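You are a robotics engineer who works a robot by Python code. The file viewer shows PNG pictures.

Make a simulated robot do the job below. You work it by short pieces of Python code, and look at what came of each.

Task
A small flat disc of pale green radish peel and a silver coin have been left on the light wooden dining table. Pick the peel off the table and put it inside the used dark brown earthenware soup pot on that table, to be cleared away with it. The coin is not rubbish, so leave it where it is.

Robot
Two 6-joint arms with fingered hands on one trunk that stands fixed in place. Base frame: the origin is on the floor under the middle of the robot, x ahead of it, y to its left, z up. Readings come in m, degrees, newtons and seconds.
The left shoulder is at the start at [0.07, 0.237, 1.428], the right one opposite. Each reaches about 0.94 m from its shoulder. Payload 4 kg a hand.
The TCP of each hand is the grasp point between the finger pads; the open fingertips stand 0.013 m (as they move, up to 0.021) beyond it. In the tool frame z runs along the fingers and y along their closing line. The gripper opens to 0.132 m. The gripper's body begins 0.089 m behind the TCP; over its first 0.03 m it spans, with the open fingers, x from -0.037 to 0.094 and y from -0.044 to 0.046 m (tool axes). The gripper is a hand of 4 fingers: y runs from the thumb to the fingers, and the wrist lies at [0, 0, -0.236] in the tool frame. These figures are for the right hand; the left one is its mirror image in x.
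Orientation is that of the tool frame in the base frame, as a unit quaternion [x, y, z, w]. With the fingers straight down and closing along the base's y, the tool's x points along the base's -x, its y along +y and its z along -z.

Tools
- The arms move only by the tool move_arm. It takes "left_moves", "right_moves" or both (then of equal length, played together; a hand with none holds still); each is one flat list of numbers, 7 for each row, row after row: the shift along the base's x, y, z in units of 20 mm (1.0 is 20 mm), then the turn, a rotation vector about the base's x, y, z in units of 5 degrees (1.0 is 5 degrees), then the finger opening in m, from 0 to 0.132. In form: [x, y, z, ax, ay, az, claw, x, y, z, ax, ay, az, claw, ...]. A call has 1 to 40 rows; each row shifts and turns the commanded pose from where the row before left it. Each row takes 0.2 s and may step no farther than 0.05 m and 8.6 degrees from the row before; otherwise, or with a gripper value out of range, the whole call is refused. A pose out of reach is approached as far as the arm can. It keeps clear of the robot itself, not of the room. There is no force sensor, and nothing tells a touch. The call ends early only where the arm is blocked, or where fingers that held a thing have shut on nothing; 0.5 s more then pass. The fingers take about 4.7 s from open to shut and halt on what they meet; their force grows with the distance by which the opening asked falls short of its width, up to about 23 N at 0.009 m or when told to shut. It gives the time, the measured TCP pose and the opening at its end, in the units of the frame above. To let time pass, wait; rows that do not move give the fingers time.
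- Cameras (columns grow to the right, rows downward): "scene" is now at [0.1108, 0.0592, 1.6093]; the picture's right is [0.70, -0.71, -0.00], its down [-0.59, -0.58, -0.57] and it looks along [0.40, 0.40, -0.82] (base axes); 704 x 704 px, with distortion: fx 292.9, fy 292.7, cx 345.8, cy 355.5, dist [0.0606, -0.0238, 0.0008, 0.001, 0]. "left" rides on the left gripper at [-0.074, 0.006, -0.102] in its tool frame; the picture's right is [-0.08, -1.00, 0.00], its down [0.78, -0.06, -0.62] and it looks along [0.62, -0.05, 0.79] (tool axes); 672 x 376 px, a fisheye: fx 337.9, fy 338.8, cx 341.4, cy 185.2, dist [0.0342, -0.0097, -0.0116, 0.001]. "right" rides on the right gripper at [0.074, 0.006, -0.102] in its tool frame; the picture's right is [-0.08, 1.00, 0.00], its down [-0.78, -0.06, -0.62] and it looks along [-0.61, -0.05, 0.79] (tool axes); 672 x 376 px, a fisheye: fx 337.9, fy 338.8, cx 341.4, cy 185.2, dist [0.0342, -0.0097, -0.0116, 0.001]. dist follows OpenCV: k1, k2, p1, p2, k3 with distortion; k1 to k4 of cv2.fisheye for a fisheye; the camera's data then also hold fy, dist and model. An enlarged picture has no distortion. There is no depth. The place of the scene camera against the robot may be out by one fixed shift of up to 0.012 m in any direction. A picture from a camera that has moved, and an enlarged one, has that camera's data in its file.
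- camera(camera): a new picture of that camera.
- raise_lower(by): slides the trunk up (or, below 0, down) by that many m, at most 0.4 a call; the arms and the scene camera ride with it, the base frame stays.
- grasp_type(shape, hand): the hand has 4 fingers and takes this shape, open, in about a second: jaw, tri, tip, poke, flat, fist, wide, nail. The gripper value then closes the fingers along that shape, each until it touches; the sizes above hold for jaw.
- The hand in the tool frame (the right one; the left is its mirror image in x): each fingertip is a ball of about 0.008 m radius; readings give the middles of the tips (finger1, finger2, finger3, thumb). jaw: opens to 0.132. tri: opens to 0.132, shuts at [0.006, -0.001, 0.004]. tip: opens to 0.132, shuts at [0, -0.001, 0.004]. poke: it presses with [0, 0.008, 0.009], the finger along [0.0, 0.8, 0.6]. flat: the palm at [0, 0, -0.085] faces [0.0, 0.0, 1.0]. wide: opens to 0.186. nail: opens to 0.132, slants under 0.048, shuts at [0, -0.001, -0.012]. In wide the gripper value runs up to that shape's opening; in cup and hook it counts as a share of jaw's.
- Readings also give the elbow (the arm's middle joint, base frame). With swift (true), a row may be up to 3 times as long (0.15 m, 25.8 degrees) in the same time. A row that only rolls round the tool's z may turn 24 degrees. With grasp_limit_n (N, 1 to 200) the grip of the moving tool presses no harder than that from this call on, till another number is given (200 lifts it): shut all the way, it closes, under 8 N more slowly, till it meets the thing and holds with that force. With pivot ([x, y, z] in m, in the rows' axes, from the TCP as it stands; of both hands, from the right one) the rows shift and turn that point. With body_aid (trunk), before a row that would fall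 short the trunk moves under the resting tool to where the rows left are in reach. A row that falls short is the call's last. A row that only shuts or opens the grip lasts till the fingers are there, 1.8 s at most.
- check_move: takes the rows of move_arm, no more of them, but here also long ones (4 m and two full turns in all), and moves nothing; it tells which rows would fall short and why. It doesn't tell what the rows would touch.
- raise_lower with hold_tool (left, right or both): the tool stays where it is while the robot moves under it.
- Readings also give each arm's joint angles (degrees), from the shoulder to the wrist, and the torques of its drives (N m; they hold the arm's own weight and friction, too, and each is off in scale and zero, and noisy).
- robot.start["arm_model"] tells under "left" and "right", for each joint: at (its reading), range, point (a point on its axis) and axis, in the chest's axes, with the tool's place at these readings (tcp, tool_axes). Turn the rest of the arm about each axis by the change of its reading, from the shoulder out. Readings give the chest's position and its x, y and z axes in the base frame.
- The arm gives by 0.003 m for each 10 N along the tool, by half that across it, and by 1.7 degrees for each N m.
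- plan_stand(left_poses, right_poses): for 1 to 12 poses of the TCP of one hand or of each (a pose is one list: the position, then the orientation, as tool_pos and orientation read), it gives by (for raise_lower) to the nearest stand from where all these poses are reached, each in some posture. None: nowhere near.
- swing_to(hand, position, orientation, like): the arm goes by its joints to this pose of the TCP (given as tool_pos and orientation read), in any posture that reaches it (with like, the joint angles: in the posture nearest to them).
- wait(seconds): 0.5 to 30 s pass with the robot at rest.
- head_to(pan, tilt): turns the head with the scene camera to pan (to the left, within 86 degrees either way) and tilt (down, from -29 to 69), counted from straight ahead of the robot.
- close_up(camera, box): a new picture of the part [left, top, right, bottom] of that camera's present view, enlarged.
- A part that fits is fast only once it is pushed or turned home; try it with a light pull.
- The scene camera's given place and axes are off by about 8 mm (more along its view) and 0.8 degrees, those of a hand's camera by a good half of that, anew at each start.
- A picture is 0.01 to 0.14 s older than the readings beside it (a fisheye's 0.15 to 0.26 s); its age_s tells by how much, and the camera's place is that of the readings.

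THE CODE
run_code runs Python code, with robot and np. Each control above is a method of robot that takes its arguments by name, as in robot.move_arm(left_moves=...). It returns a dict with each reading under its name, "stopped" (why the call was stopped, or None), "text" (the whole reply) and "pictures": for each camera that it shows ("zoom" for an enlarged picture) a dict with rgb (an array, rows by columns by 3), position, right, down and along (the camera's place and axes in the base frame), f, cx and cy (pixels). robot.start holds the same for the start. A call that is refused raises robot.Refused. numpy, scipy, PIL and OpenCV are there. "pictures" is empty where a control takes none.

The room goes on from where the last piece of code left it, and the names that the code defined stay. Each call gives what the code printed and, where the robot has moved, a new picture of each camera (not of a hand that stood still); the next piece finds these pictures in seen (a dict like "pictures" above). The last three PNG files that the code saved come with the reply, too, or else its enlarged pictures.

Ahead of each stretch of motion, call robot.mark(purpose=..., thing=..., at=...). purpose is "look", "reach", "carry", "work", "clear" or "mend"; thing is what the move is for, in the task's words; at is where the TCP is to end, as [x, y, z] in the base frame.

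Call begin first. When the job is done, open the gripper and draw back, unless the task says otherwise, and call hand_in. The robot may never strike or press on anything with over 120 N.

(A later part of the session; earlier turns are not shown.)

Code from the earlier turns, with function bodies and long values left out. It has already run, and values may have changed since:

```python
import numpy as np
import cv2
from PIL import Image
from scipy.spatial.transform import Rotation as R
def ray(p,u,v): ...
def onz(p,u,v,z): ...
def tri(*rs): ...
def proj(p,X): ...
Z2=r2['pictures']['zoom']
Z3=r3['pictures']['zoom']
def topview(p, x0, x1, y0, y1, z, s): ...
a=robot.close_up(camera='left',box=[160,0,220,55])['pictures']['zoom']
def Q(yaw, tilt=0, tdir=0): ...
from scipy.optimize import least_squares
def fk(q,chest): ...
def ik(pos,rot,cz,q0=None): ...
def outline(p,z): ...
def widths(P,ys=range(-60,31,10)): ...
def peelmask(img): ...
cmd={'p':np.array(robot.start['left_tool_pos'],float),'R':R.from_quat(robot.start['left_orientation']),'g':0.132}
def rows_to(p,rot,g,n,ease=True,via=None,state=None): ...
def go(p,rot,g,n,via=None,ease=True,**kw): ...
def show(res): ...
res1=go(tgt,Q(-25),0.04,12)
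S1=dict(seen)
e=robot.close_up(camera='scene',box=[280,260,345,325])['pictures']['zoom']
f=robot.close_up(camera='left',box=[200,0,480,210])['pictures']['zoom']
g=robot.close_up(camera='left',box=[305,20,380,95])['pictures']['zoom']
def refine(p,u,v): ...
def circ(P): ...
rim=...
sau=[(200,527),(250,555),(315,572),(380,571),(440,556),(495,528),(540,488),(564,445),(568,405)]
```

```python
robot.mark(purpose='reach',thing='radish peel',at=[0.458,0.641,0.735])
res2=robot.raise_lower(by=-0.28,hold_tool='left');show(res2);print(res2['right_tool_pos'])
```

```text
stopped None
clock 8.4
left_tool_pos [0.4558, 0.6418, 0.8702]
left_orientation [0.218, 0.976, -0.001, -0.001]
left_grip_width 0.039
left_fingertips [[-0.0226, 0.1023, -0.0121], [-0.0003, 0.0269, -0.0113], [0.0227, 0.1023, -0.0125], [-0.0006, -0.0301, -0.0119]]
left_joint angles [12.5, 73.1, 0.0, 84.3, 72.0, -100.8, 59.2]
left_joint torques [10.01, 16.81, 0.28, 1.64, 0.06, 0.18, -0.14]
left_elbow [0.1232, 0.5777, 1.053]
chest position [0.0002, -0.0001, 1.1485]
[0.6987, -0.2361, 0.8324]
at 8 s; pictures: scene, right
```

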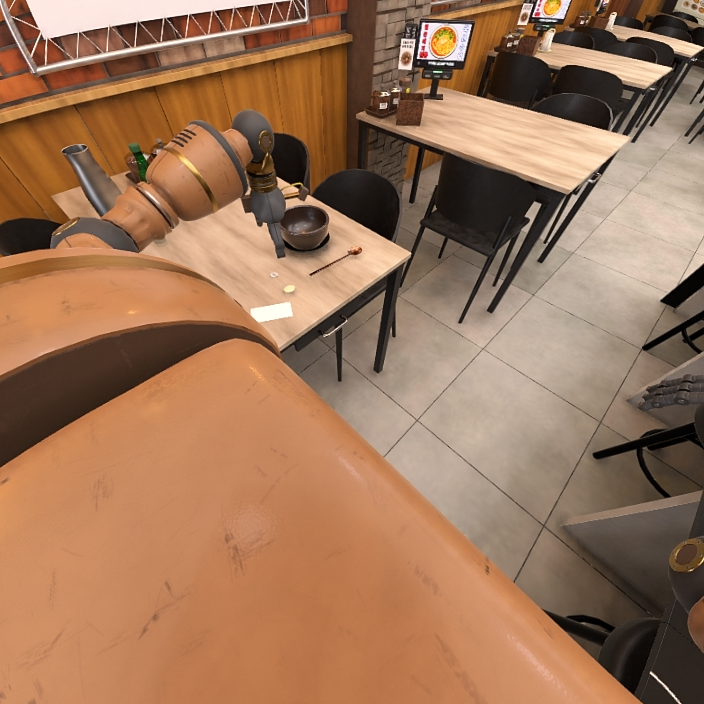

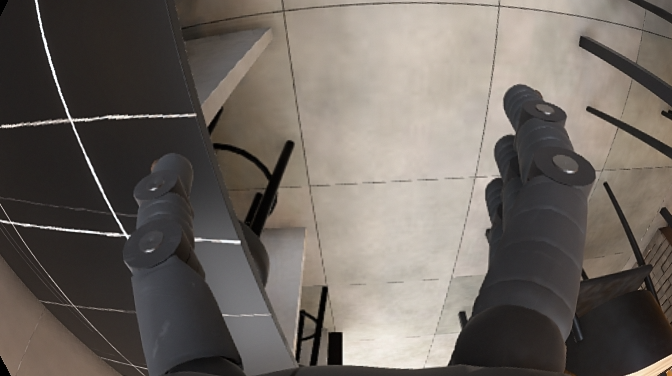

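```python
h=robot.close_up(camera='scene',box=[245,255,320,330])['pictures']['zoom']
i_=robot.close_up(camera='scene',box=[265,190,345,270])['pictures']['zoom']
f2=robot.close_up(camera='left',box=[200,0,480,210])['pictures']['zoom']
robot.mark(purpose='reach',thing='radish peel',at=[0.458,0.641,0.76])
res3=go([0.458,0.641,0.76],Q(-25),0.04,7)
j=robot.close_up(camera='left',box=[100,10,560,340])['pictures']['zoom']
Image.fromarray(h['rgb']).save('h.png');Image.fromarray(i_['rgb']).save('i.png');Image.fromarray(j['rgb']).save('j.png')
```

```text
stopped None
clock 10.4
left_tool_pos [0.4587, 0.6416, 0.7574]
left_orientation [0.218, 0.976, -0.001, -0.001]
left_grip_width 0.039
left_fingertips [[-0.0226, 0.1023, -0.0121], [-0.0003, 0.0269, -0.0113], [0.0227, 0.1023, -0.0125], [-0.0006, -0.0301, -0.0119]]
left_joint angles [8.9, 62.5, 0.0, 78.7, 61.5, -93.6, 54.8]
left_joint torques [9.92, 17.45, 0.39, 3.49, 0.24, 0.18, -0.05]
left_elbow [0.1255, 0.5546, 0.9919]
chest position [0.0002, -0.0002, 1.1485]
at 10 s; pictures: scene, left, h.png, i.png, j.png
```

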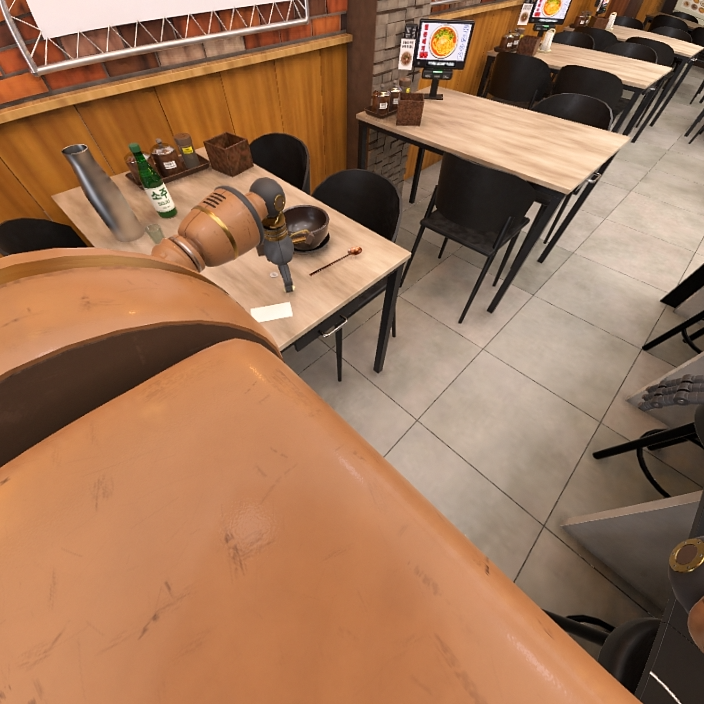

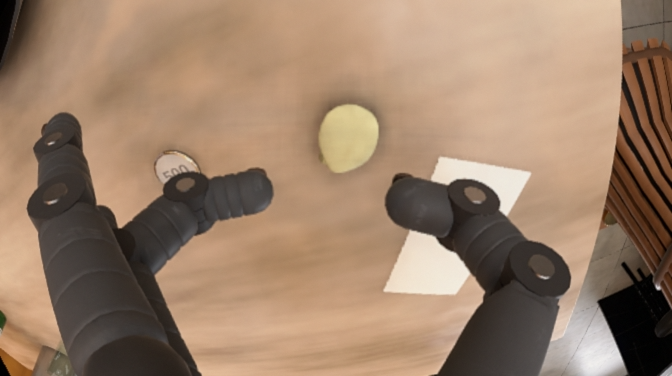

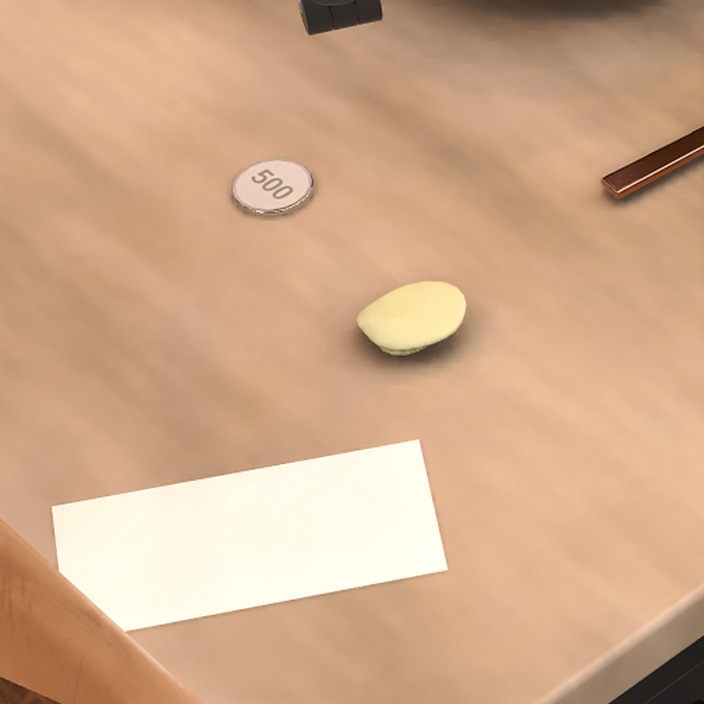

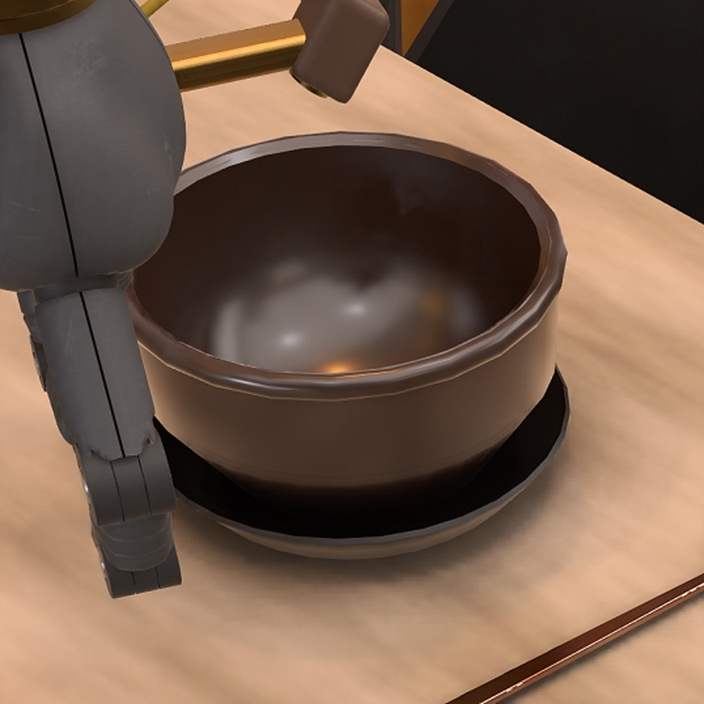

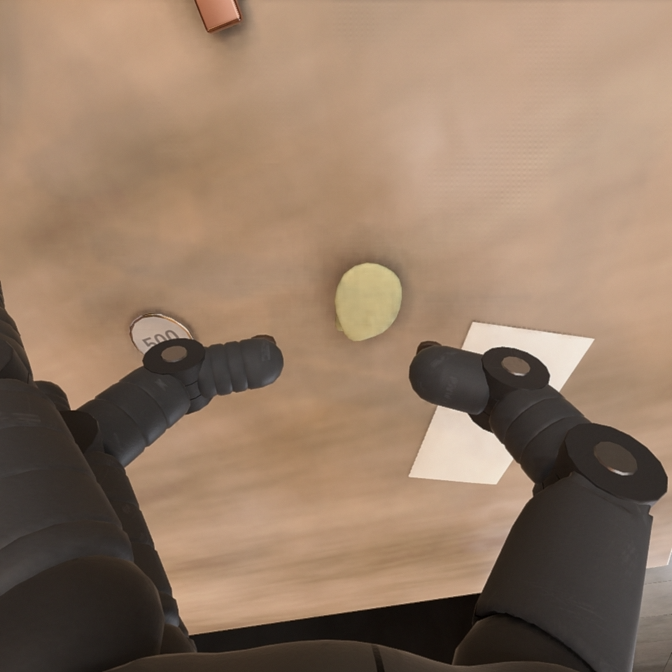

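```python
k=robot.close_up(camera='left',box=[220,60,460,300])['pictures']['zoom']
k2=robot.close_up(camera='left',box=[370,130,550,310])['pictures']['zoom']
m_=robot.close_up(camera='scene',box=[240,240,330,330])['pictures']['zoom']
T=np.array(res3['left_tool_pos']);RT=R.from_quat(res3['left_orientation'])
tips=T+RT.apply(np.array(res3['left_fingertips']))
im=k['rgb'].copy()
for tp in tips[[1,3]]:
    uv=proj(k,tp)[0];dd=(tp-k['position'])@k['along'];print(uv,k['f']*0.008/dd)
    cv2.circle(im,tuple(int(round(x)) for x in uv),int(k['f']*0.008/dd),(255,0,0),1)
Image.fromarray(im).save('k.png');Image.fromarray(k2['rgb']).save('k2.png');Image.fromarray(m_['rgb']).save('m.png')
for nm,(u1,v1),(u2,v2),(u3,v3) in (('a',(506,320),(465,291),(472,321)),('b',(622,394),(612,317),(594,338)),('c',(422,515),(396,536),(408,477))):
    print(nm,tri(ray(Z3,*refine(Z3,u1,v1)),ray(f,*refine(f,u2,v2)),ray(j,*refine(j,u3,v3))),tri(ray(f,*refine(f,u2,v2)),ray(j,*refine(j,u3,v3)))[0])
print(k['position'],j['position'])
```

```text
[133.6226 351.5372] 59.59070357158008
[553.2839 378.0478] 58.54563614752747
a (array([0.43  , 0.6026, 0.7282]), [np.float64(0.0019334910023980944), np.float64(0.0019128076065790226), np.float64(0.002061138736904031)]) [0.4332 0.6027 0.7321]
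b (array([0.4027, 0.555 , 0.7287]), [np.float64(0.002029933816300027), np.float64(0.001966527220106262), np.float64(0.0020256936663649834)]) [0.4071 0.5565 0.7334]
c (array([0.3321, 0.6592, 0.7266]), [np.float64(0.0014383296624809363), np.float64(0.0018773273666468475), np.float64(0.0018195475238864313)]) [0.3356 0.6582 0.729 ]
[0.528  0.6147 0.8608] [0.528  0.6147 0.8608]
at 10 s; pictures: k.png, k2.png, m.png
```

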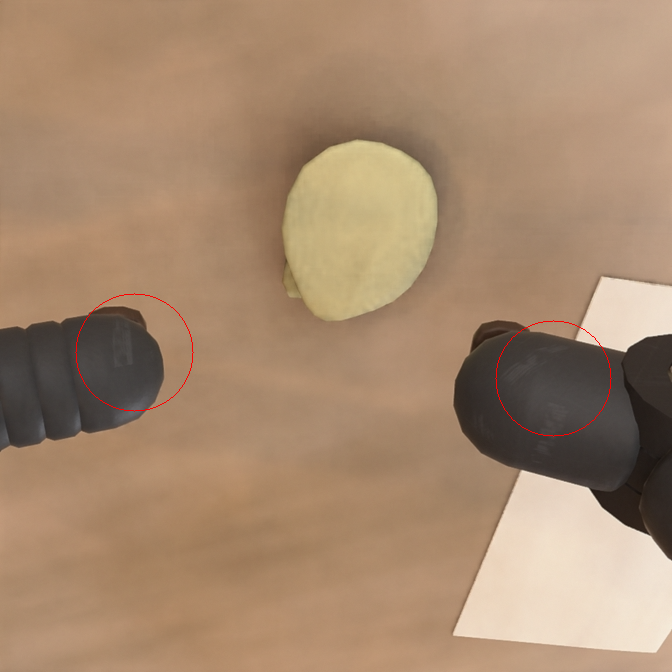

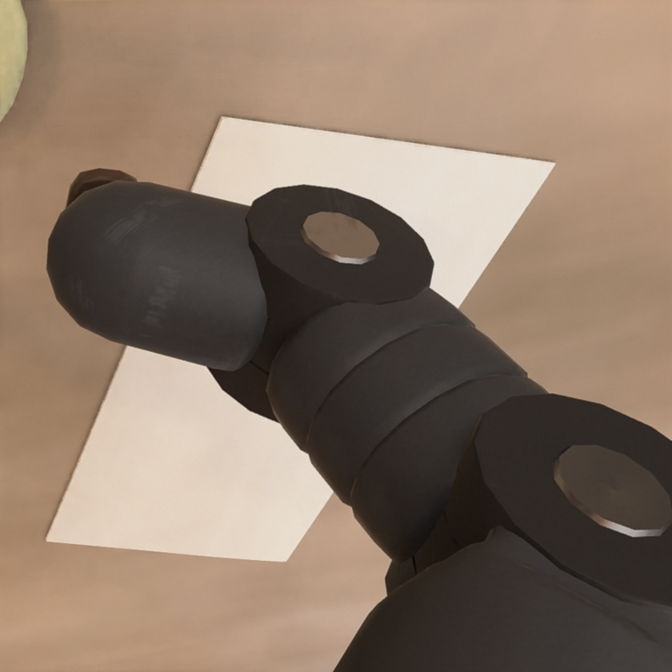

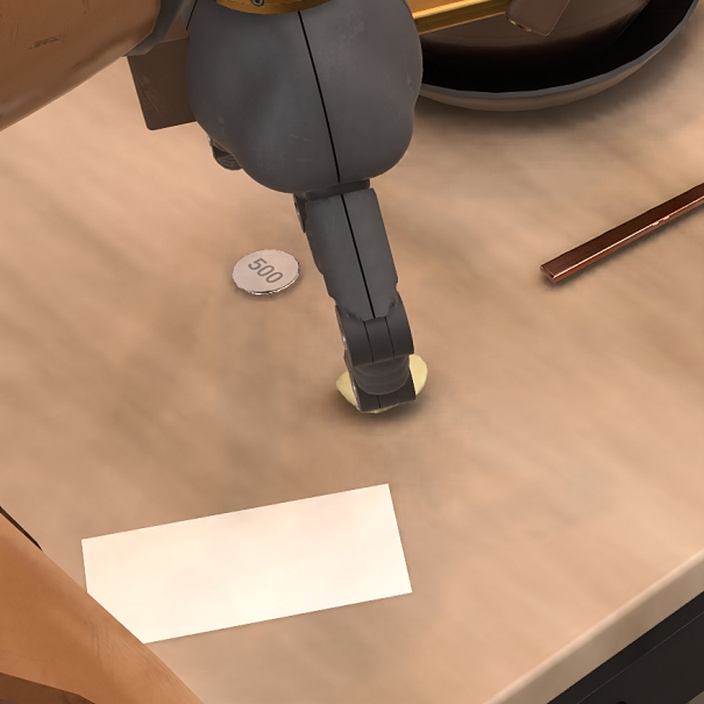

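```python
def cen(p):
    P=outline(p,0.735);M=cv2.moments((P[:,:2]*1000).astype(np.float32))
    return proj(p,[M['m10']/M['m00']/1000,M['m01']/M['m00']/1000,0.735])[0]
obs=[]
def add(view,cam,p,nm,uv,ref=True,sig=1.0):
    obs.append((view,cam,p,nm,np.array(refine(p,*uv) if ref else uv,float),sig))
for nm,uv in (('a',(506,320)),('b',(622,394)),('c',(422,515)),('d',(527,568))): add(0,0,Z3,nm,uv)
for nm,uv in (('a',(465,291)),('b',(612,317)),('c',(396,536))): add(1,0,f,nm,uv); add(2,0,f2,nm,uv)
for nm,uv in (('a',(222,117)),('b',(556,163)),('c',(46,541)),('d',(286,561))): add(3,0,k2,nm,uv)
for nm,uv in (('a',(242,453)),('b',(258,525))): add(4,1,Z2,nm,uv)
for nm,uv in (('a',(419,439)),('b',(447,570)),('c',(52,507))): add(5,1,h,nm,uv)
for nm,uv in (('a',(388,484)),('b',(412,592)),('c',(81,540))): add(6,1,m_,nm,uv)
add(0,0,Z3,'coin',(160,186),False,1.5);add(1,0,f,'coin',(96,312),False,1.5);add(4,1,Z2,'coin',(166,308),False,1.5);add(5,1,h,'coin',(273,185),False,1.5);add(6,1,m_,'coin',(266,271),False,1.5)
add(0,0,a,'peel',cen(a),False,3);add(1,0,g,'peel',cen(g),False,3);add(2,0,f2,'peel',cen(f2),False,1.5);add(3,0,k,'peel',cen(k),False,3);add(5,1,h,'peel',(414,315),False,3)
Xc=lambda p:np.stack([p['right'],p['down'],p['along']],1)
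def corr(p,c6,v6=np.zeros(6)):
    M=Xc(p);M2=R.from_rotvec(v6[3:]).as_matrix()@M@R.from_rotvec(c6[3:]).as_matrix()
    q=dict(p);q['position']=p['position']+M@c6[:3]+v6[:3];q['right'],q['down'],q['along']=M2.T;return q
def pj(p,X):
    c_=Xc(p).T@(X-p['position']);return np.array([p['cx'],p['cy']])+p['f']*c_[:2]/c_[2]
tips1=np.array(res1['left_tool_pos'])+R.from_quat(res1['left_orientation']).apply(np.array(res1['left_fingertips']))
tobs=[(k,tips[1],(106,371),5),(k,tips[3],(522,398),6),(f,tips1[1],(131,541),5),(f,tips1[3],(490,568),6)]
NV=7
def unpack(x):
    C=x[:12].reshape(2,6);V=x[12:12+6*NV].reshape(NV,6);y=x[12+6*NV:];zt=y[0]
    pts={n:np.array([y[1+2*i],y[2+2*i],zt+(0.002 if n=='coin' else 0.0003)]) for i,n in enumerate(['a','b','c','d','coin'])};pts['peel']=y[11:14]
    return C,V,zt,pts
def resid(x):
    C,V,zt,pts=unpack(x);o=[]
    for v,cm,p,nm,uv,s in obs: o+=list((pj(corr(p,C[cm],V[v]),pts[nm])-uv)/s)
    for p,X,uv,s in tobs: o+=list((pj(corr(p,C[0]),X)-uv)/s)
    o+=list(C[0,:3]/0.003)+list(C[0,3:]/0.006)+list(C[1,:3]/0.009)+list(C[1,3:]/0.01)
    o+=list((V[:,:3]/0.0005).ravel())+list((V[:,3:]/0.002).ravel())
    return np.array(o)
x0=np.r_[np.zeros(12+6*NV),0.727,0.43,0.6,0.4,0.555,0.33,0.66,0.3,0.61,0.467,0.73,0.458,0.64,0.735]
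sol=least_squares(resid,x0,x_scale=0.001);C,V,zt,pts=unpack(sol.x)
cov=np.linalg.inv(sol.jac.T@sol.jac);sd=np.sqrt(np.diag(cov))
print(sol.cost,C,zt,sd[12+6*NV],pts,sd[-3:]);print(sol.fun[:2*len(obs)+8].round(1))
kc=corr(k,C[0],V[3]);P=outline(kc,pts['peel'][2]);L=RT.inv().apply(P-T);print(L.min(0),L.max(0));widths(P)
```

```text
28.302653318394636 [[ 0.0039 -0.0021  0.0018  0.0019  0.0065  0.0044]
 [ 0.0026  0.002  -0.0059  0.007  -0.0003 -0.009 ]] 0.7266170986496948 0.001689879865897485 {'a': array([0.4302, 0.597 , 0.7269]), 'b': array([0.4025, 0.5493, 0.7269]), 'c': array([0.3345, 0.6527, 0.7269]), 'd': array([0.3073, 0.605 , 0.7269]), 'coin': array([0.4693, 0.721 , 0.7286]), 'peel': array([0.4588, 0.6326, 0.7358])} [0.0011 0.0008 0.0019]
[-0.3  0.   0.2  0.3 -0.8  0.2 -0.4 -0.1 -0.1  0.1  0.6  0.4  0.2  0.3
  0.4 -0.5 -0.4  0.6  1.4 -1.3 -0.4 -0.2 -0.1 -0.  -0.3  0.2  0.2  0.1
  0.2  0.1  0.1  0.1  0.3  0.4 -0.1 -0.4 -0.   0.2  0.2  0.3 -0.2 -0.3
  0.1  0.1  0.4  0.   0.2 -0.3 -0.3 -0.3 -0.1 -0.4 -0.1 -0.2  0.4 -0.2
  0.9 -0.5 -2.7  0.8  0.7  0.4  0.  -0.1 -2.2 -0.2 -0.  -0.5  3.5  1.1
 -0.3 -0.4]
[-0.02   -0.0198  0.0216] [0.0131 0.0044 0.0216]
-60 0.0272 0.004 -0.0024
-50 0.0258 0.0046 -0.0047
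-40 0.0249 0.0028 -0.0011
-30 0.0243 0.0017 -0.0009
-20 0.0243 0.001 0.002
-10 0.0252 -0.0032 0.0035
0 0.0265 -0.0069 0.0055
10 0.0284 -0.0069 0.003
20 0.03 -0.0094 0.003
30 0.0317 -0.0067 0.0004
at 10 s; pictures: none, as the robot has not moved
```

```python
robot.mark(purpose='reach',thing='radish peel',at=[0.459,0.634,0.724])
d_=np.array([0.4590,0.6343,0.7245])-T
tp=cmd['p']+d_
res4=go(tp,Q(-28),0.04,6,via=np.array([tp[0],tp[1],cmd['p'][2]-0.008]))
n_=robot.close_up(camera='left',box=[220,70,460,310])['pictures']['zoom']
o_=robot.close_up(camera='scene',box=[255,250,325,320])['pictures']['zoom']
```

```text
stopped None
clock 11.8
left_tool_pos [0.4585, 0.6331, 0.7282]
left_orientation [0.241, 0.97, -0.002, -0.001]
left_grip_width 0.039
left_fingertips [[-0.0226, 0.1023, -0.0121], [-0.0003, 0.0269, -0.0113], [0.0227, 0.1023, -0.0125], [-0.0006, -0.0301, -0.0119]]
left_joint angles [8.2, 59.1, 0.0, 77.4, 58.4, -91.9, 51.4]
left_joint torques [9.94, 16.79, 0.55, 3.74, 0.19, 0.09, -0.05]
left_elbow [0.1244, 0.5453, 0.972]
chest position [0.0002, -0.0002, 1.1485]
at 12 s; pictures: scene, left, 032_zoom.png, 033_zoom.png
```

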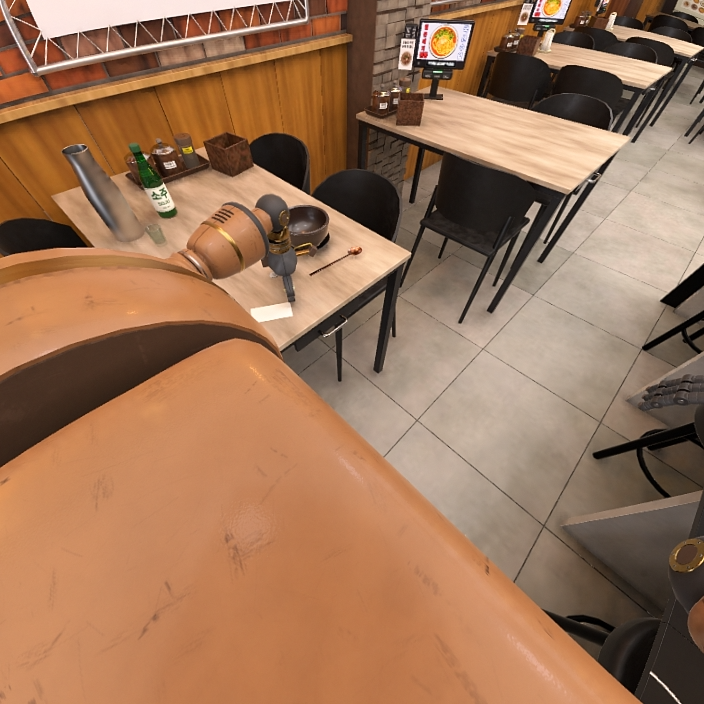

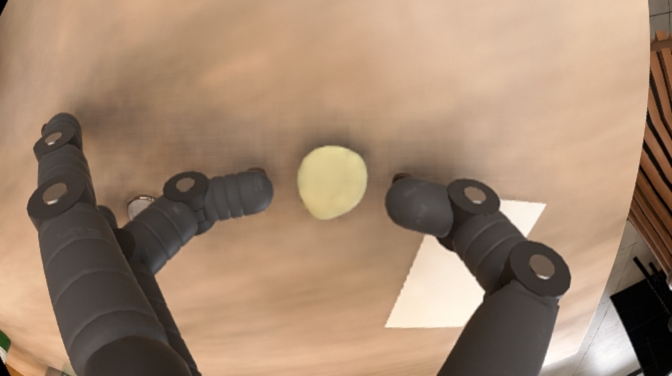

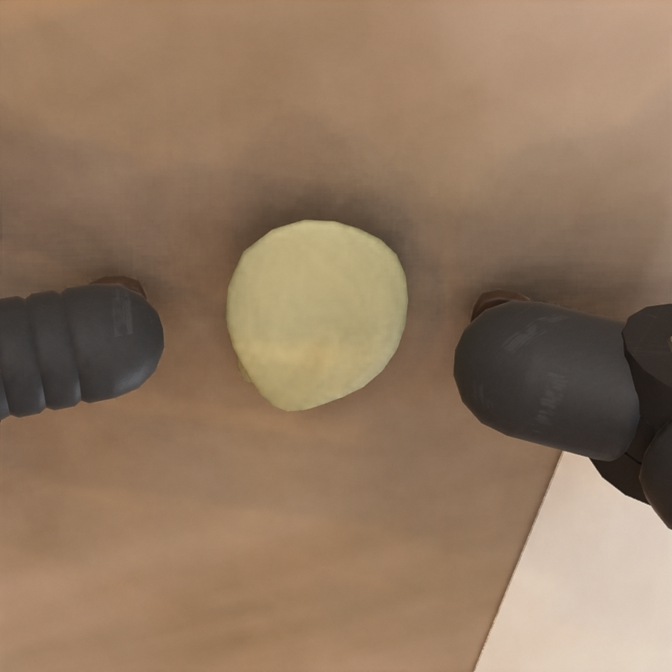

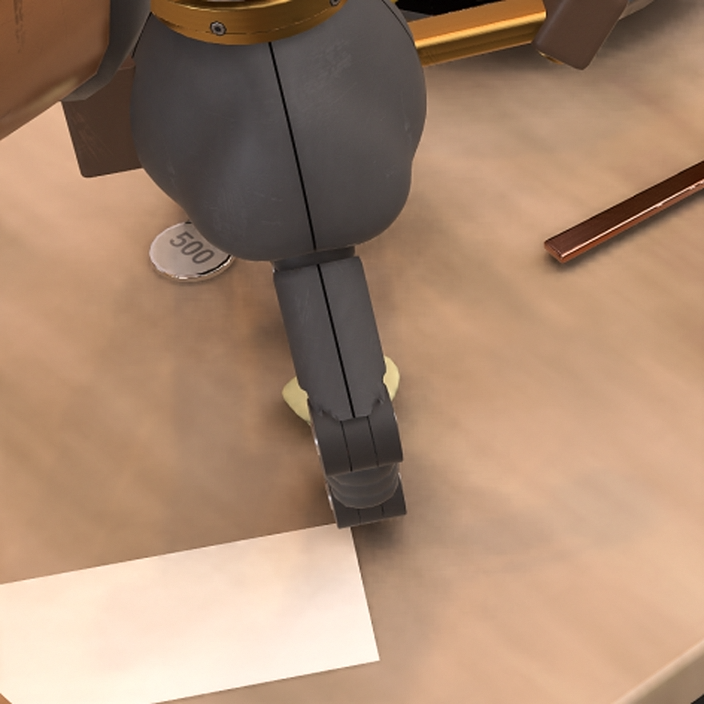

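```python
robot.mark(purpose='reach',thing='radish peel',at=[0.4585,0.633,0.7225])
res5=go(cmd['p']+np.array([0,-0.0005,-0.005]),Q(-28),0.04,2,ease=False)
n2=robot.close_up(camera='left',box=[220,70,460,310])['pictures']['zoom']
```

```text
stopped None
clock 12.7
left_tool_pos [0.4566, 0.6328, 0.7266]
left_orientation [0.241, 0.97, -0.001, 0.0]
left_grip_width 0.0407
left_fingertips [[-0.0226, 0.1023, -0.0121], [0.0001, 0.0276, -0.0121], [0.0227, 0.1023, -0.0125], [-0.0001, -0.029, -0.0129]]
left_joint angles [8.4, 58.8, 0.0, 77.1, 58.0, -91.7, 51.1]
left_joint torques [6.83, 13.52, 0.63, 2.26, 0.19, 0.67, -0.03]
left_elbow [0.1284, 0.5446, 0.9688]
chest position [-0.0006, -0.0006, 1.1475]
at 13 s; pictures: scene, 036_zoom.png
```

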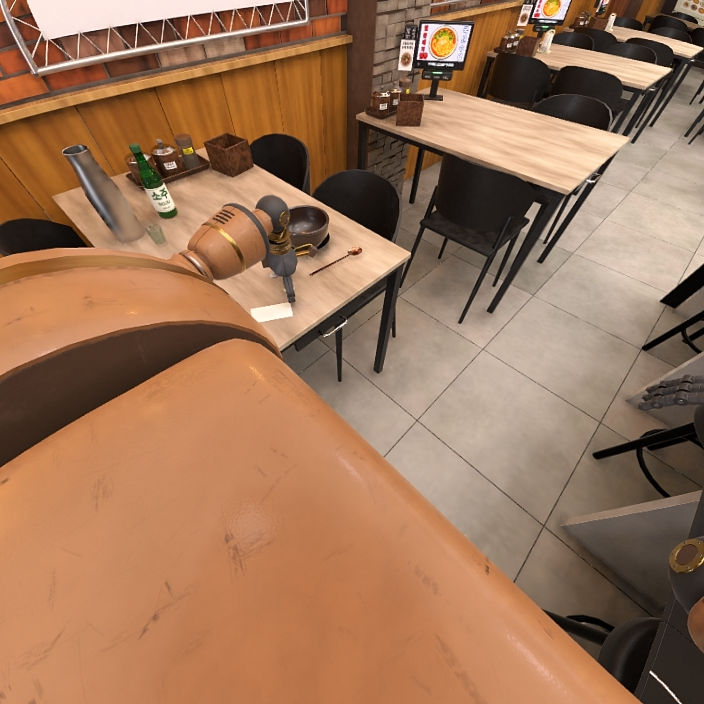

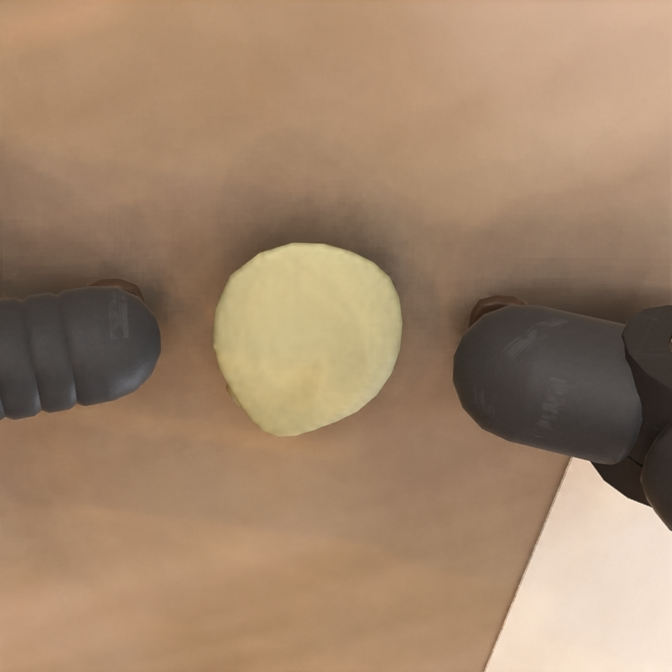

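```python
robot.mark(purpose='reach',thing='radish peel',at=[0.457,0.633,0.727])
res6=robot.move_arm(left_moves=[0,0,0.075,0,0,0,0.0, 0,0,0,0,0,0,0.0, 0,0,0,0,0,0,0.0],grasp_limit_n=5)
cmd['p']=cmd['p']+np.array([0,0,0.0015]);cmd['g']=0.0
show(res6)
n3=robot.close_up(camera='left',box=[220,70,460,310])['pictures']['zoom']
```

```text
stopped None
clock 13.8
left_tool_pos [0.4587, 0.6331, 0.7259]
left_orientation [0.241, 0.97, 0.0, 0.0]
left_grip_width 0.0263
left_fingertips [[-0.0226, 0.1023, -0.0121], [-0.0005, 0.0175, -0.0113], [0.0227, 0.1023, -0.0125], [-0.0003, -0.0253, -0.0133]]
left_joint angles [8.3, 58.9, 0.0, 77.2, 57.9, -91.6, 51.2]
left_joint torques [7.96, 13.27, 0.5, 2.33, 0.41, -0.42, -0.13]
left_elbow [0.1311, 0.5421, 0.9718]
chest position [0.0004, 0.0003, 1.1467]
at 14 s; pictures: scene, left, 039_zoom.png
```

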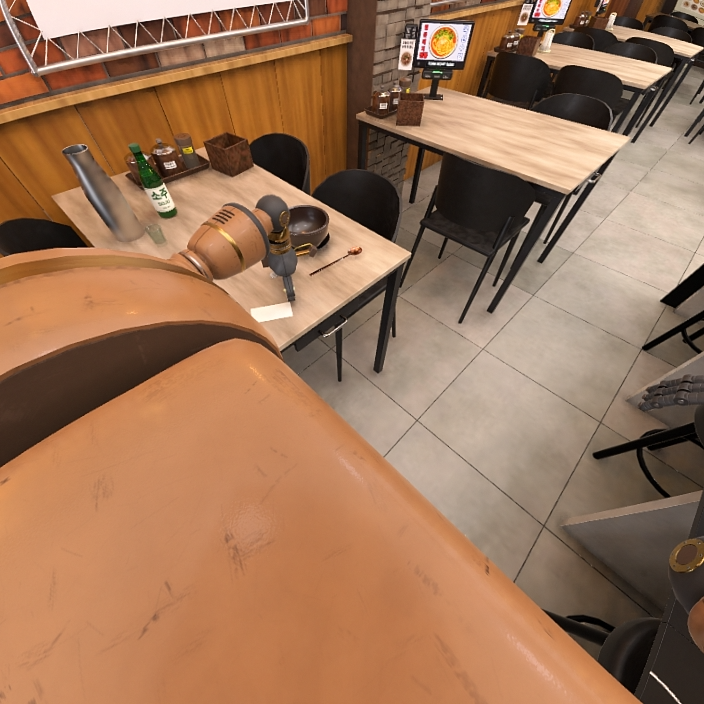

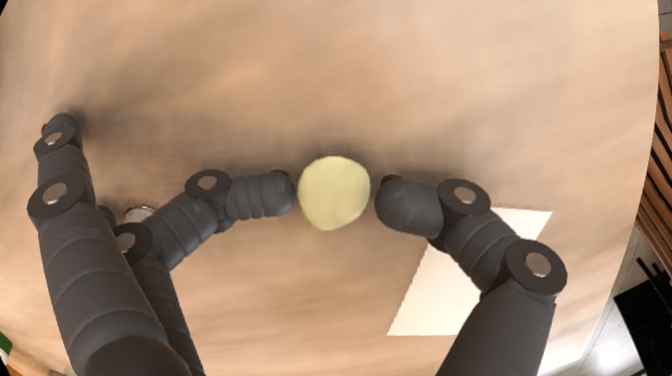

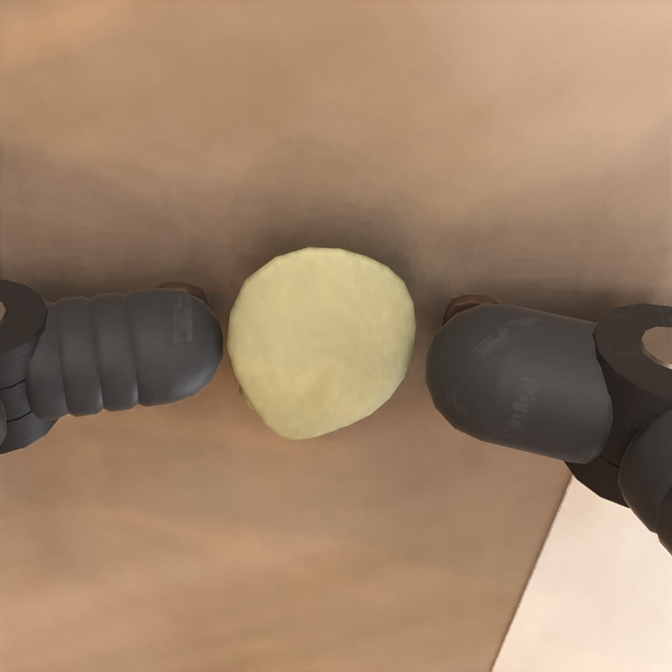

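```python
res7=robot.move_arm(left_moves=[0,0,0,0,0,0,0.0]*3,grasp_limit_n=5)
show(res7)
n4=robot.close_up(camera='left',box=[220,70,460,310])['pictures']['zoom']
```

```text
stopped None
clock 14.9
left_tool_pos [0.4584, 0.6337, 0.7254]
left_orientation [0.241, 0.97, 0.006, 0.001]
left_grip_width 0.0184
left_fingertips [[-0.0234, 0.0975, -0.0081], [0.0001, 0.0144, -0.0114], [0.0232, 0.0982, -0.008], [0.0002, -0.024, -0.0128]]
left_joint angles [7.9, 59.1, 0.0, 77.8, 57.7, -91.1, 51.6]
left_joint torques [7.04, 13.72, 0.25, 2.51, 0.49, 0.0, -0.08]
left_elbow [0.1258, 0.5453, 0.9695]
chest position [-0.0004, -0.0007, 1.1472]
at 15 s; pictures: scene, left, 042_zoom.png
```

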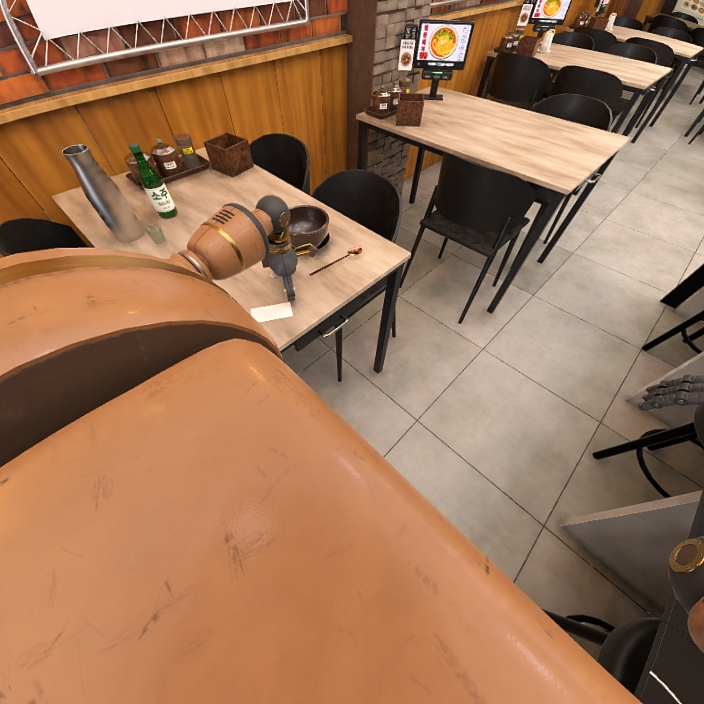

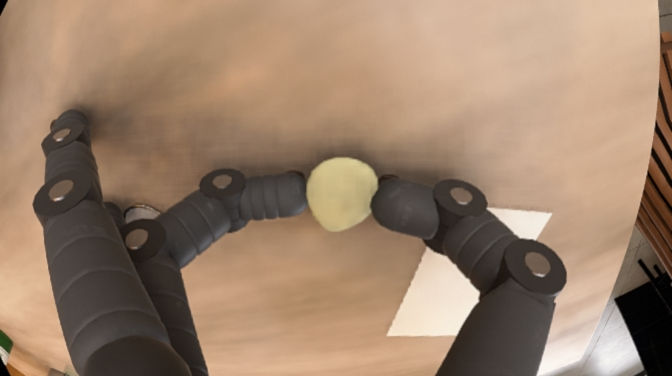

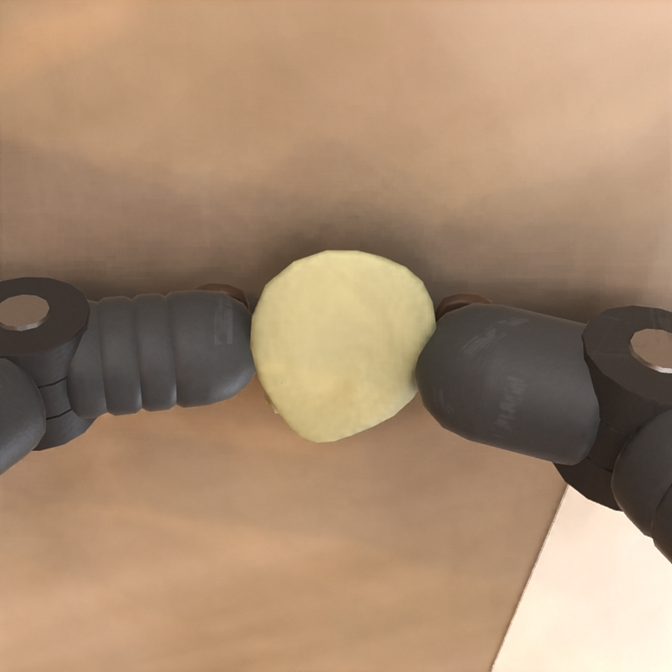

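```python
robot.mark(purpose='carry',thing='radish peel',at=[0.458,0.633,0.78])
res8=go(cmd['p']+np.array([0,0,0.056]),Q(-28),0.0,7,ease=False)
n5=robot.close_up(camera='left',box=[220,70,460,310])['pictures']['zoom']
o5=robot.close_up(camera='scene',box=[240,230,340,330])['pictures']['zoom']
```

```text
stopped None
clock 16.7
left_tool_pos [0.4574, 0.633, 0.7786]
left_orientation [0.241, 0.971, 0.0, 0.0]
left_grip_width 0.018
left_fingertips [[-0.0227, 0.0822, 0.0017], [0.0001, 0.0144, -0.0114], [0.0228, 0.082, 0.0011], [-0.0001, -0.0239, -0.0122]]
left_joint angles [8.3, 64.8, 0.0, 81.8, 63.9, -94.8, 54.6]
left_joint torques [10.74, 16.48, 0.51, 2.68, 0.04, -0.04, -0.13]
left_elbow [0.1211, 0.5607, 1.002]
chest position [-0.0006, 0.0006, 1.1482]
at 17 s; pictures: scene, left, 045_zoom.png, 046_zoom.png
```

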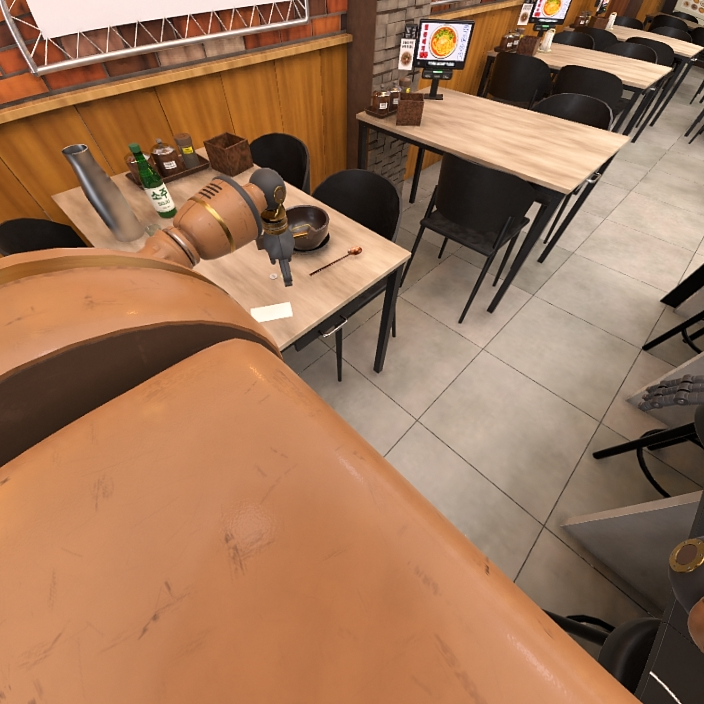

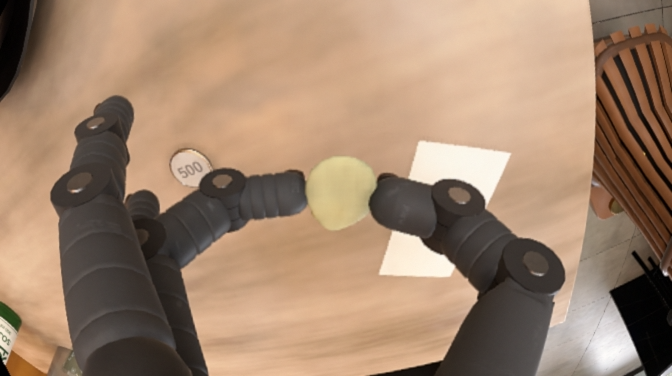

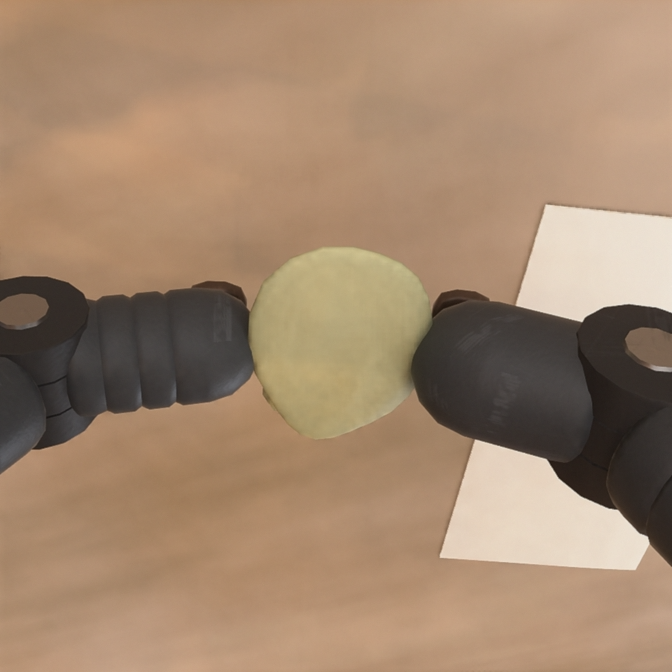

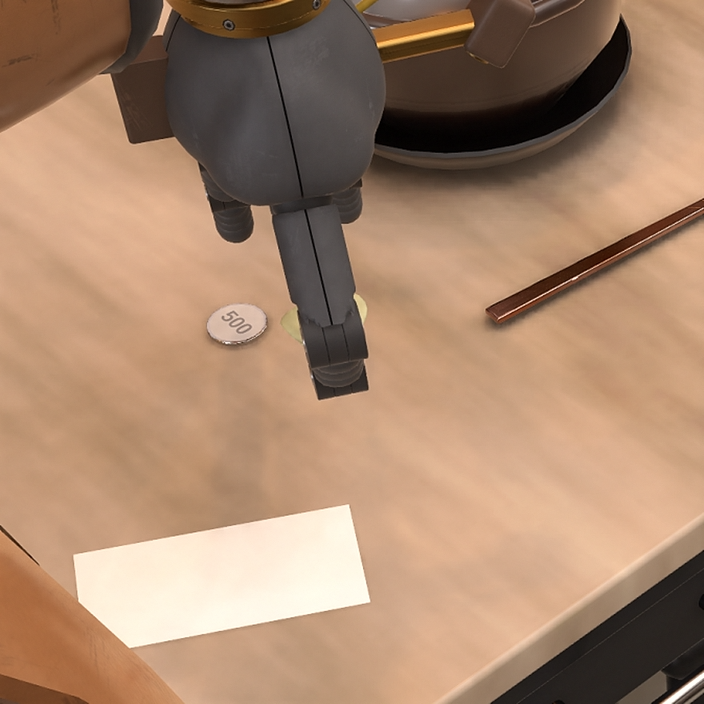

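```python
rim2=[(180,172),(230,149),(285,136),(340,131),(395,134),(450,146),(495,163),(532,187),(557,217),(567,252),(562,290),(540,325),(500,357),(450,380),(390,395),(325,400),(260,394),(205,381),(160,357)]
ec=corr(e,C[1]);ic=corr(i_,C[1])
for z in (0.79,0.795,0.8,0.805,0.81):
    print(z,circ(np.array([onz(ec,u,v,z) for u,v in rim])),circ(np.array([onz(ic,u,v,z) for u,v in rim2])))
inner=[(180,192),(235,165),(290,151),(345,146),(400,149),(450,162),(495,184),(527,212),(541,250),(533,288),(500,323),(450,349),(390,366),(325,372),(260,367),(205,352),(160,328),(135,295)]
print(circ(np.array([onz(ic,u,v,0.805) for u,v in inner])))
def toolpt(p,res,u,v,x):
    o,d=ray(corr(p,C[0]),u,v);Rr=R.from_quat(res['left_orientation']).inv();o=Rr.apply(o-np.array(res['left_tool_pos']));d=Rr.apply(d)
    return o+d*(x-o[0])/d[0]
L8=seen['left']
for nm,uv,x in (('th dist',(459,196),-0.011),('th mid',(535,262),-0.012),('f2 dist',(222,181),-0.009),('f2 mid',(138,237),-0.010),('f1 dist',(95,123),-0.032),('f1 mid',(78,182),-0.033),
                ('open th dist',(476,195),-0.011),('open th mid',(541,266),-0.012),('open f2 dist',(185,184),-0.009),('open f1 dist',(54,138),-0.032),('open f1 mid',(54,193),-0.033)):
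    print(nm,toolpt(L8,res8,*uv,x))
print('coin now',onz(corr(o5,C[1]),237,323,0.7286),'before',onz(corr(h,C[1]),273,185,0.7286))
```

```text
0.79 (array([0.66  , 0.7946]), np.float64(0.0862), np.float64(0.0008)) (array([0.6664, 0.8038]), np.float64(0.0891), np.float64(0.0014))
0.795 (array([0.6566, 0.7901]), np.float64(0.0857), np.float64(0.0007)) (array([0.6612, 0.7969]), np.float64(0.0883), np.float64(0.0014))
0.8 (array([0.6533, 0.7856]), np.float64(0.0852), np.float64(0.0007)) (array([0.6561, 0.79  ]), np.float64(0.0875), np.float64(0.0014))
0.805 (array([0.6499, 0.7811]), np.float64(0.0847), np.float64(0.0007)) (array([0.651 , 0.7831]), np.float64(0.0867), np.float64(0.0013))
0.81 (array([0.6466, 0.7766]), np.float64(0.0841), np.float64(0.0007)) (array([0.6458, 0.7762]), np.float64(0.0859), np.float64(0.0013))
(array([0.6533, 0.7847]), np.float64(0.0745), np.float64(0.0006))
th dist [-0.011  -0.0411 -0.0221]
th mid [-0.012  -0.0564 -0.0506]
f2 dist [-0.009   0.0349 -0.0186]
f2 mid [-0.01    0.0522 -0.0464]
f1 dist [-0.032   0.0737 -0.023 ]
f1 mid [-0.033   0.0584 -0.0524]
open th dist [-0.011  -0.0476 -0.0211]
open th mid [-0.012  -0.0579 -0.0521]
open f2 dist [-0.009   0.047  -0.0213]
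open f1 dist [-0.032   0.085  -0.0318]
open f1 mid [-0.033   0.0632 -0.0569]
coin now [0.4648 0.7167 0.7286] before [0.4693 0.7208 0.7286]
at 17 s; pictures: none, as the robot has not moved
```

```python
oc=corr(o5,C[1])
for nm,uv in (('a',(350,505)),('b',(370,602)),('c',(74,555))): print(nm,onz(oc,*refine(o5,*uv),0.7269),pts[nm])
Lc=corr(L8,C[0]);print('coin by hand cam',onz(Lc,191,168,0.7286),'paper a',onz(Lc,419,140,0.7269))
PC=np.array([0.649,0.780]);ZR=0.81
def handpts(open_):
    segs=[]
    th=[(0,-0.030,-0.012),(0,-0.048,-0.021),(0,-0.059,-0.052),(0,-0.033,-0.095)] if open_ else [(0,-0.024,-0.012),(0,-0.041,-0.022),(0,-0.057,-0.051),(0,-0.033,-0.095)]
    f2_=[(0,0.027,-0.012),(0,0.047,-0.021),(0,0.058,-0.05),(0,0.035,-0.095)]
    ch=[(th,0.013),(f2_,0.011)]
    for sx in (-1,1):
        for tip in ((0.1,-0.01),(0.082,0.002),(0.06,0.008)):
            ch.append(([(sx*0.023,*tip),(sx*0.023,0.06,-0.055),(sx*0.023,0.035,-0.095)],0.011))
    ch.append(([(-0.074,0.006,-0.102),(0,0,-0.12)],0.025))
    out=[]
    for c_,r_ in ch:
        c_=np.array(c_)
        for p0,p1 in zip(c_[:-1],c_[1:]):
            for s in np.linspace(0,1,8): out.append([*(p0+s*(p1-p0)),r_])
    return np.array(out)
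prof=np.array([(0.0795,ZR-0.005),(0.079,0.79),(0.077,0.775),(0.070,0.76),(0.058,0.745),(0.04,0.736),(0,0.735)])
prof=np.vstack([np.linspace(p0,p1,8) for p0,p1 in zip(prof[:-1],prof[1:])])
HP=handpts(True)
def clearance(p,rot):
    W=p+rot.apply(HP[:,:3]);rz=np.c_[np.linalg.norm(W[:,:2]-PC,axis=1),W[:,2]]
    return (np.linalg.norm(rz[:,None]-prof[None],axis=2).min(1)-HP[:,3]-0.0055).min()
az=43.2;u_=np.array([np.cos(np.radians(az)),np.sin(np.radians(az))])
for tilt in (25,30,35):
  for yaw in (-47,-30):
    for off in (-0.01,0,0.01,0.02):
        rot=Q(yaw,tilt,az)
        for z in np.arange(0.84,0.74,-0.0025):
            if clearance(np.r_[PC+off*u_,z],rot)<0.009: break
        z+=0.0025;q,e_,el=ik(np.r_[PC+off*u_,z],rot,1.148,[50,45,0,35,20,-60,15])
        print(tilt,yaw,off,round(z,4),q.round(0),round(e_,4))
```

```text
a [0.4304 0.5977 0.7269] [0.4302 0.597  0.7269]
b [0.4026 0.5497 0.7269] [0.4025 0.5493 0.7269]
c [0.3347 0.6531 0.7269] [0.3345 0.6527 0.7269]
coin by hand cam [0.462  0.7208 0.7286] paper a [0.4253 0.5965 0.7269]
25 -47 -0.01 0.83 [ 57.  45.   0.  31.  20. -71.   6.] 0.0
25 -47 0 0.82 [ 69.  43.   0.  12.  13. -62.   2.] 0.0
25 -47 0.01 0.8125 [ 69.  43.   0.  10.  13. -58.   1.] 0.0079
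25 -47 0.02 0.8125 [ 69.  43.   0.  10.  13. -57.   1.] 0.0151
25 -30 -0.01 0.8275 [ 57.  44.   0.  31.  20. -71.  23.] 0.0
25 -30 0 0.8175 [ 70.  43.   0.  10.  13. -60.  18.] 0.0002
25 -30 0.01 0.815 [ 70.  43.   0.  10.  13. -59.  18.] 0.0076
25 -30 0.02 0.8175 [ 70.  43.   0.  10.  13. -57.  18.] 0.0145
30 -47 -0.01 0.8325 [ 48.  46.   0.  43.  24. -70.  11.] 0.0
30 -47 0 0.825 [ 52.  45.   0.  36.  21. -67.   8.] 0.0
30 -47 0.01 0.815 [ 59.  43.   0.  25.  18. -61.   5.] 0.0
30 -47 0.02 0.8075 [ 68.  42.   0.  10.  14. -53.   1.] 0.0041
30 -30 -0.01 0.8325 [ 48.  46.   0.  43.  24. -70.  28.] 0.0
30 -30 0 0.8225 [ 52.  45.   0.  35.  21. -66.  25.] 0.0
30 -30 0.01 0.815 [ 59.  43.   0.  25.  18. -61.  22.] 0.0
30 -30 0.02 0.8125 [ 69.  42.   0.  10.  14. -54.  18.] 0.0034
35 -47 -0.01 0.8375 [ 41.  48.   0.  51.  26. -68.  16.] 0.0
35 -47 0 0.83 [ 45.  47.   0.  46.  24. -65.  13.] 0.0
35 -47 0.01 0.8225 [ 49.  45.   0.  39.  22. -62.  10.] 0.0
35 -47 0.02 0.815 [ 54.  44.   0.  30.  20. -58.   7.] 0.0
35 -30 -0.01 0.835 [ 41.  48.   0.  51.  26. -67.  33.] 0.0
35 -30 0 0.83 [ 45.  47.   0.  46.  24. -65.  30.] 0.0
35 -30 0.01 0.8225 [ 49.  45.   0.  39.  22. -62.  27.] 0.0
35 -30 0.02 0.815 [ 54.  44.   0.  30.  20. -58.  24.] 0.0
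at 17 s; pictures: none, as the robot has not moved
```

```python
tp=np.r_[PC+0.004*u_,0.855];rot=Q(-42,31,az);via=np.array([0.49,0.657,0.885])
rows=rows_to(tp,rot,0.0,16,via=via)
p=cmd['p'].copy();Rr=cmd['R'];cl=[]
for rw in np.array(rows).reshape(-1,7):
    p=p+rw[:3]*0.02;Rr=R.from_rotvec(np.radians(rw[3:6]*5))*Rr;cl.append(clearance(p,Rr))
print(np.round(cl,3))
ck=robot.check_move(left_moves=rows)['text'];print(ck)
if min(cl)>0.02 and 'every row is in reach' in ck:
    robot.mark(purpose='carry',thing='radish peel',at=[float(x) for x in tp])
    res9=go(tp,rot,0.0,16,via=via)
    o6=robot.close_up(camera='scene',box=[245,170,345,270])['pictures']['zoom']
```

```text
[0.043 0.038 0.035 0.035 0.038 0.038 0.041 0.041 0.047 0.051 0.054 0.041
 0.034 0.031 0.031 0.035]
every row is in reach
left fingertips at the last pose, as now bent (base frame): [[0.716, 0.821, 0.896], [0.655, 0.788, 0.872], [0.681, 0.852, 0.895], [0.634, 0.763, 0.853]]
stopped None
clock 20.4
left_tool_pos [0.6516, 0.7837, 0.855]
left_orientation [0.344, 0.901, 0.238, 0.116]
left_grip_width 0.018
left_fingertips [[-0.0227, 0.0822, 0.0017], [0.0001, 0.0144, -0.0114], [0.0228, 0.082, 0.0011], [-0.0001, -0.0239, -0.0122]]
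left_joint angles [54.4, 45.6, 0.0, 37.4, 20.5, -69.3, 13.5]
left_joint torques [18.04, 9.93, 0.6, 7.5, 0.15, 0.61, -0.06]
left_elbow [0.2935, 0.4922, 1.0248]
chest position [-0.0006, 0.0007, 1.1482]
at 20 s; pictures: scene, left, 050_zoom.png
```

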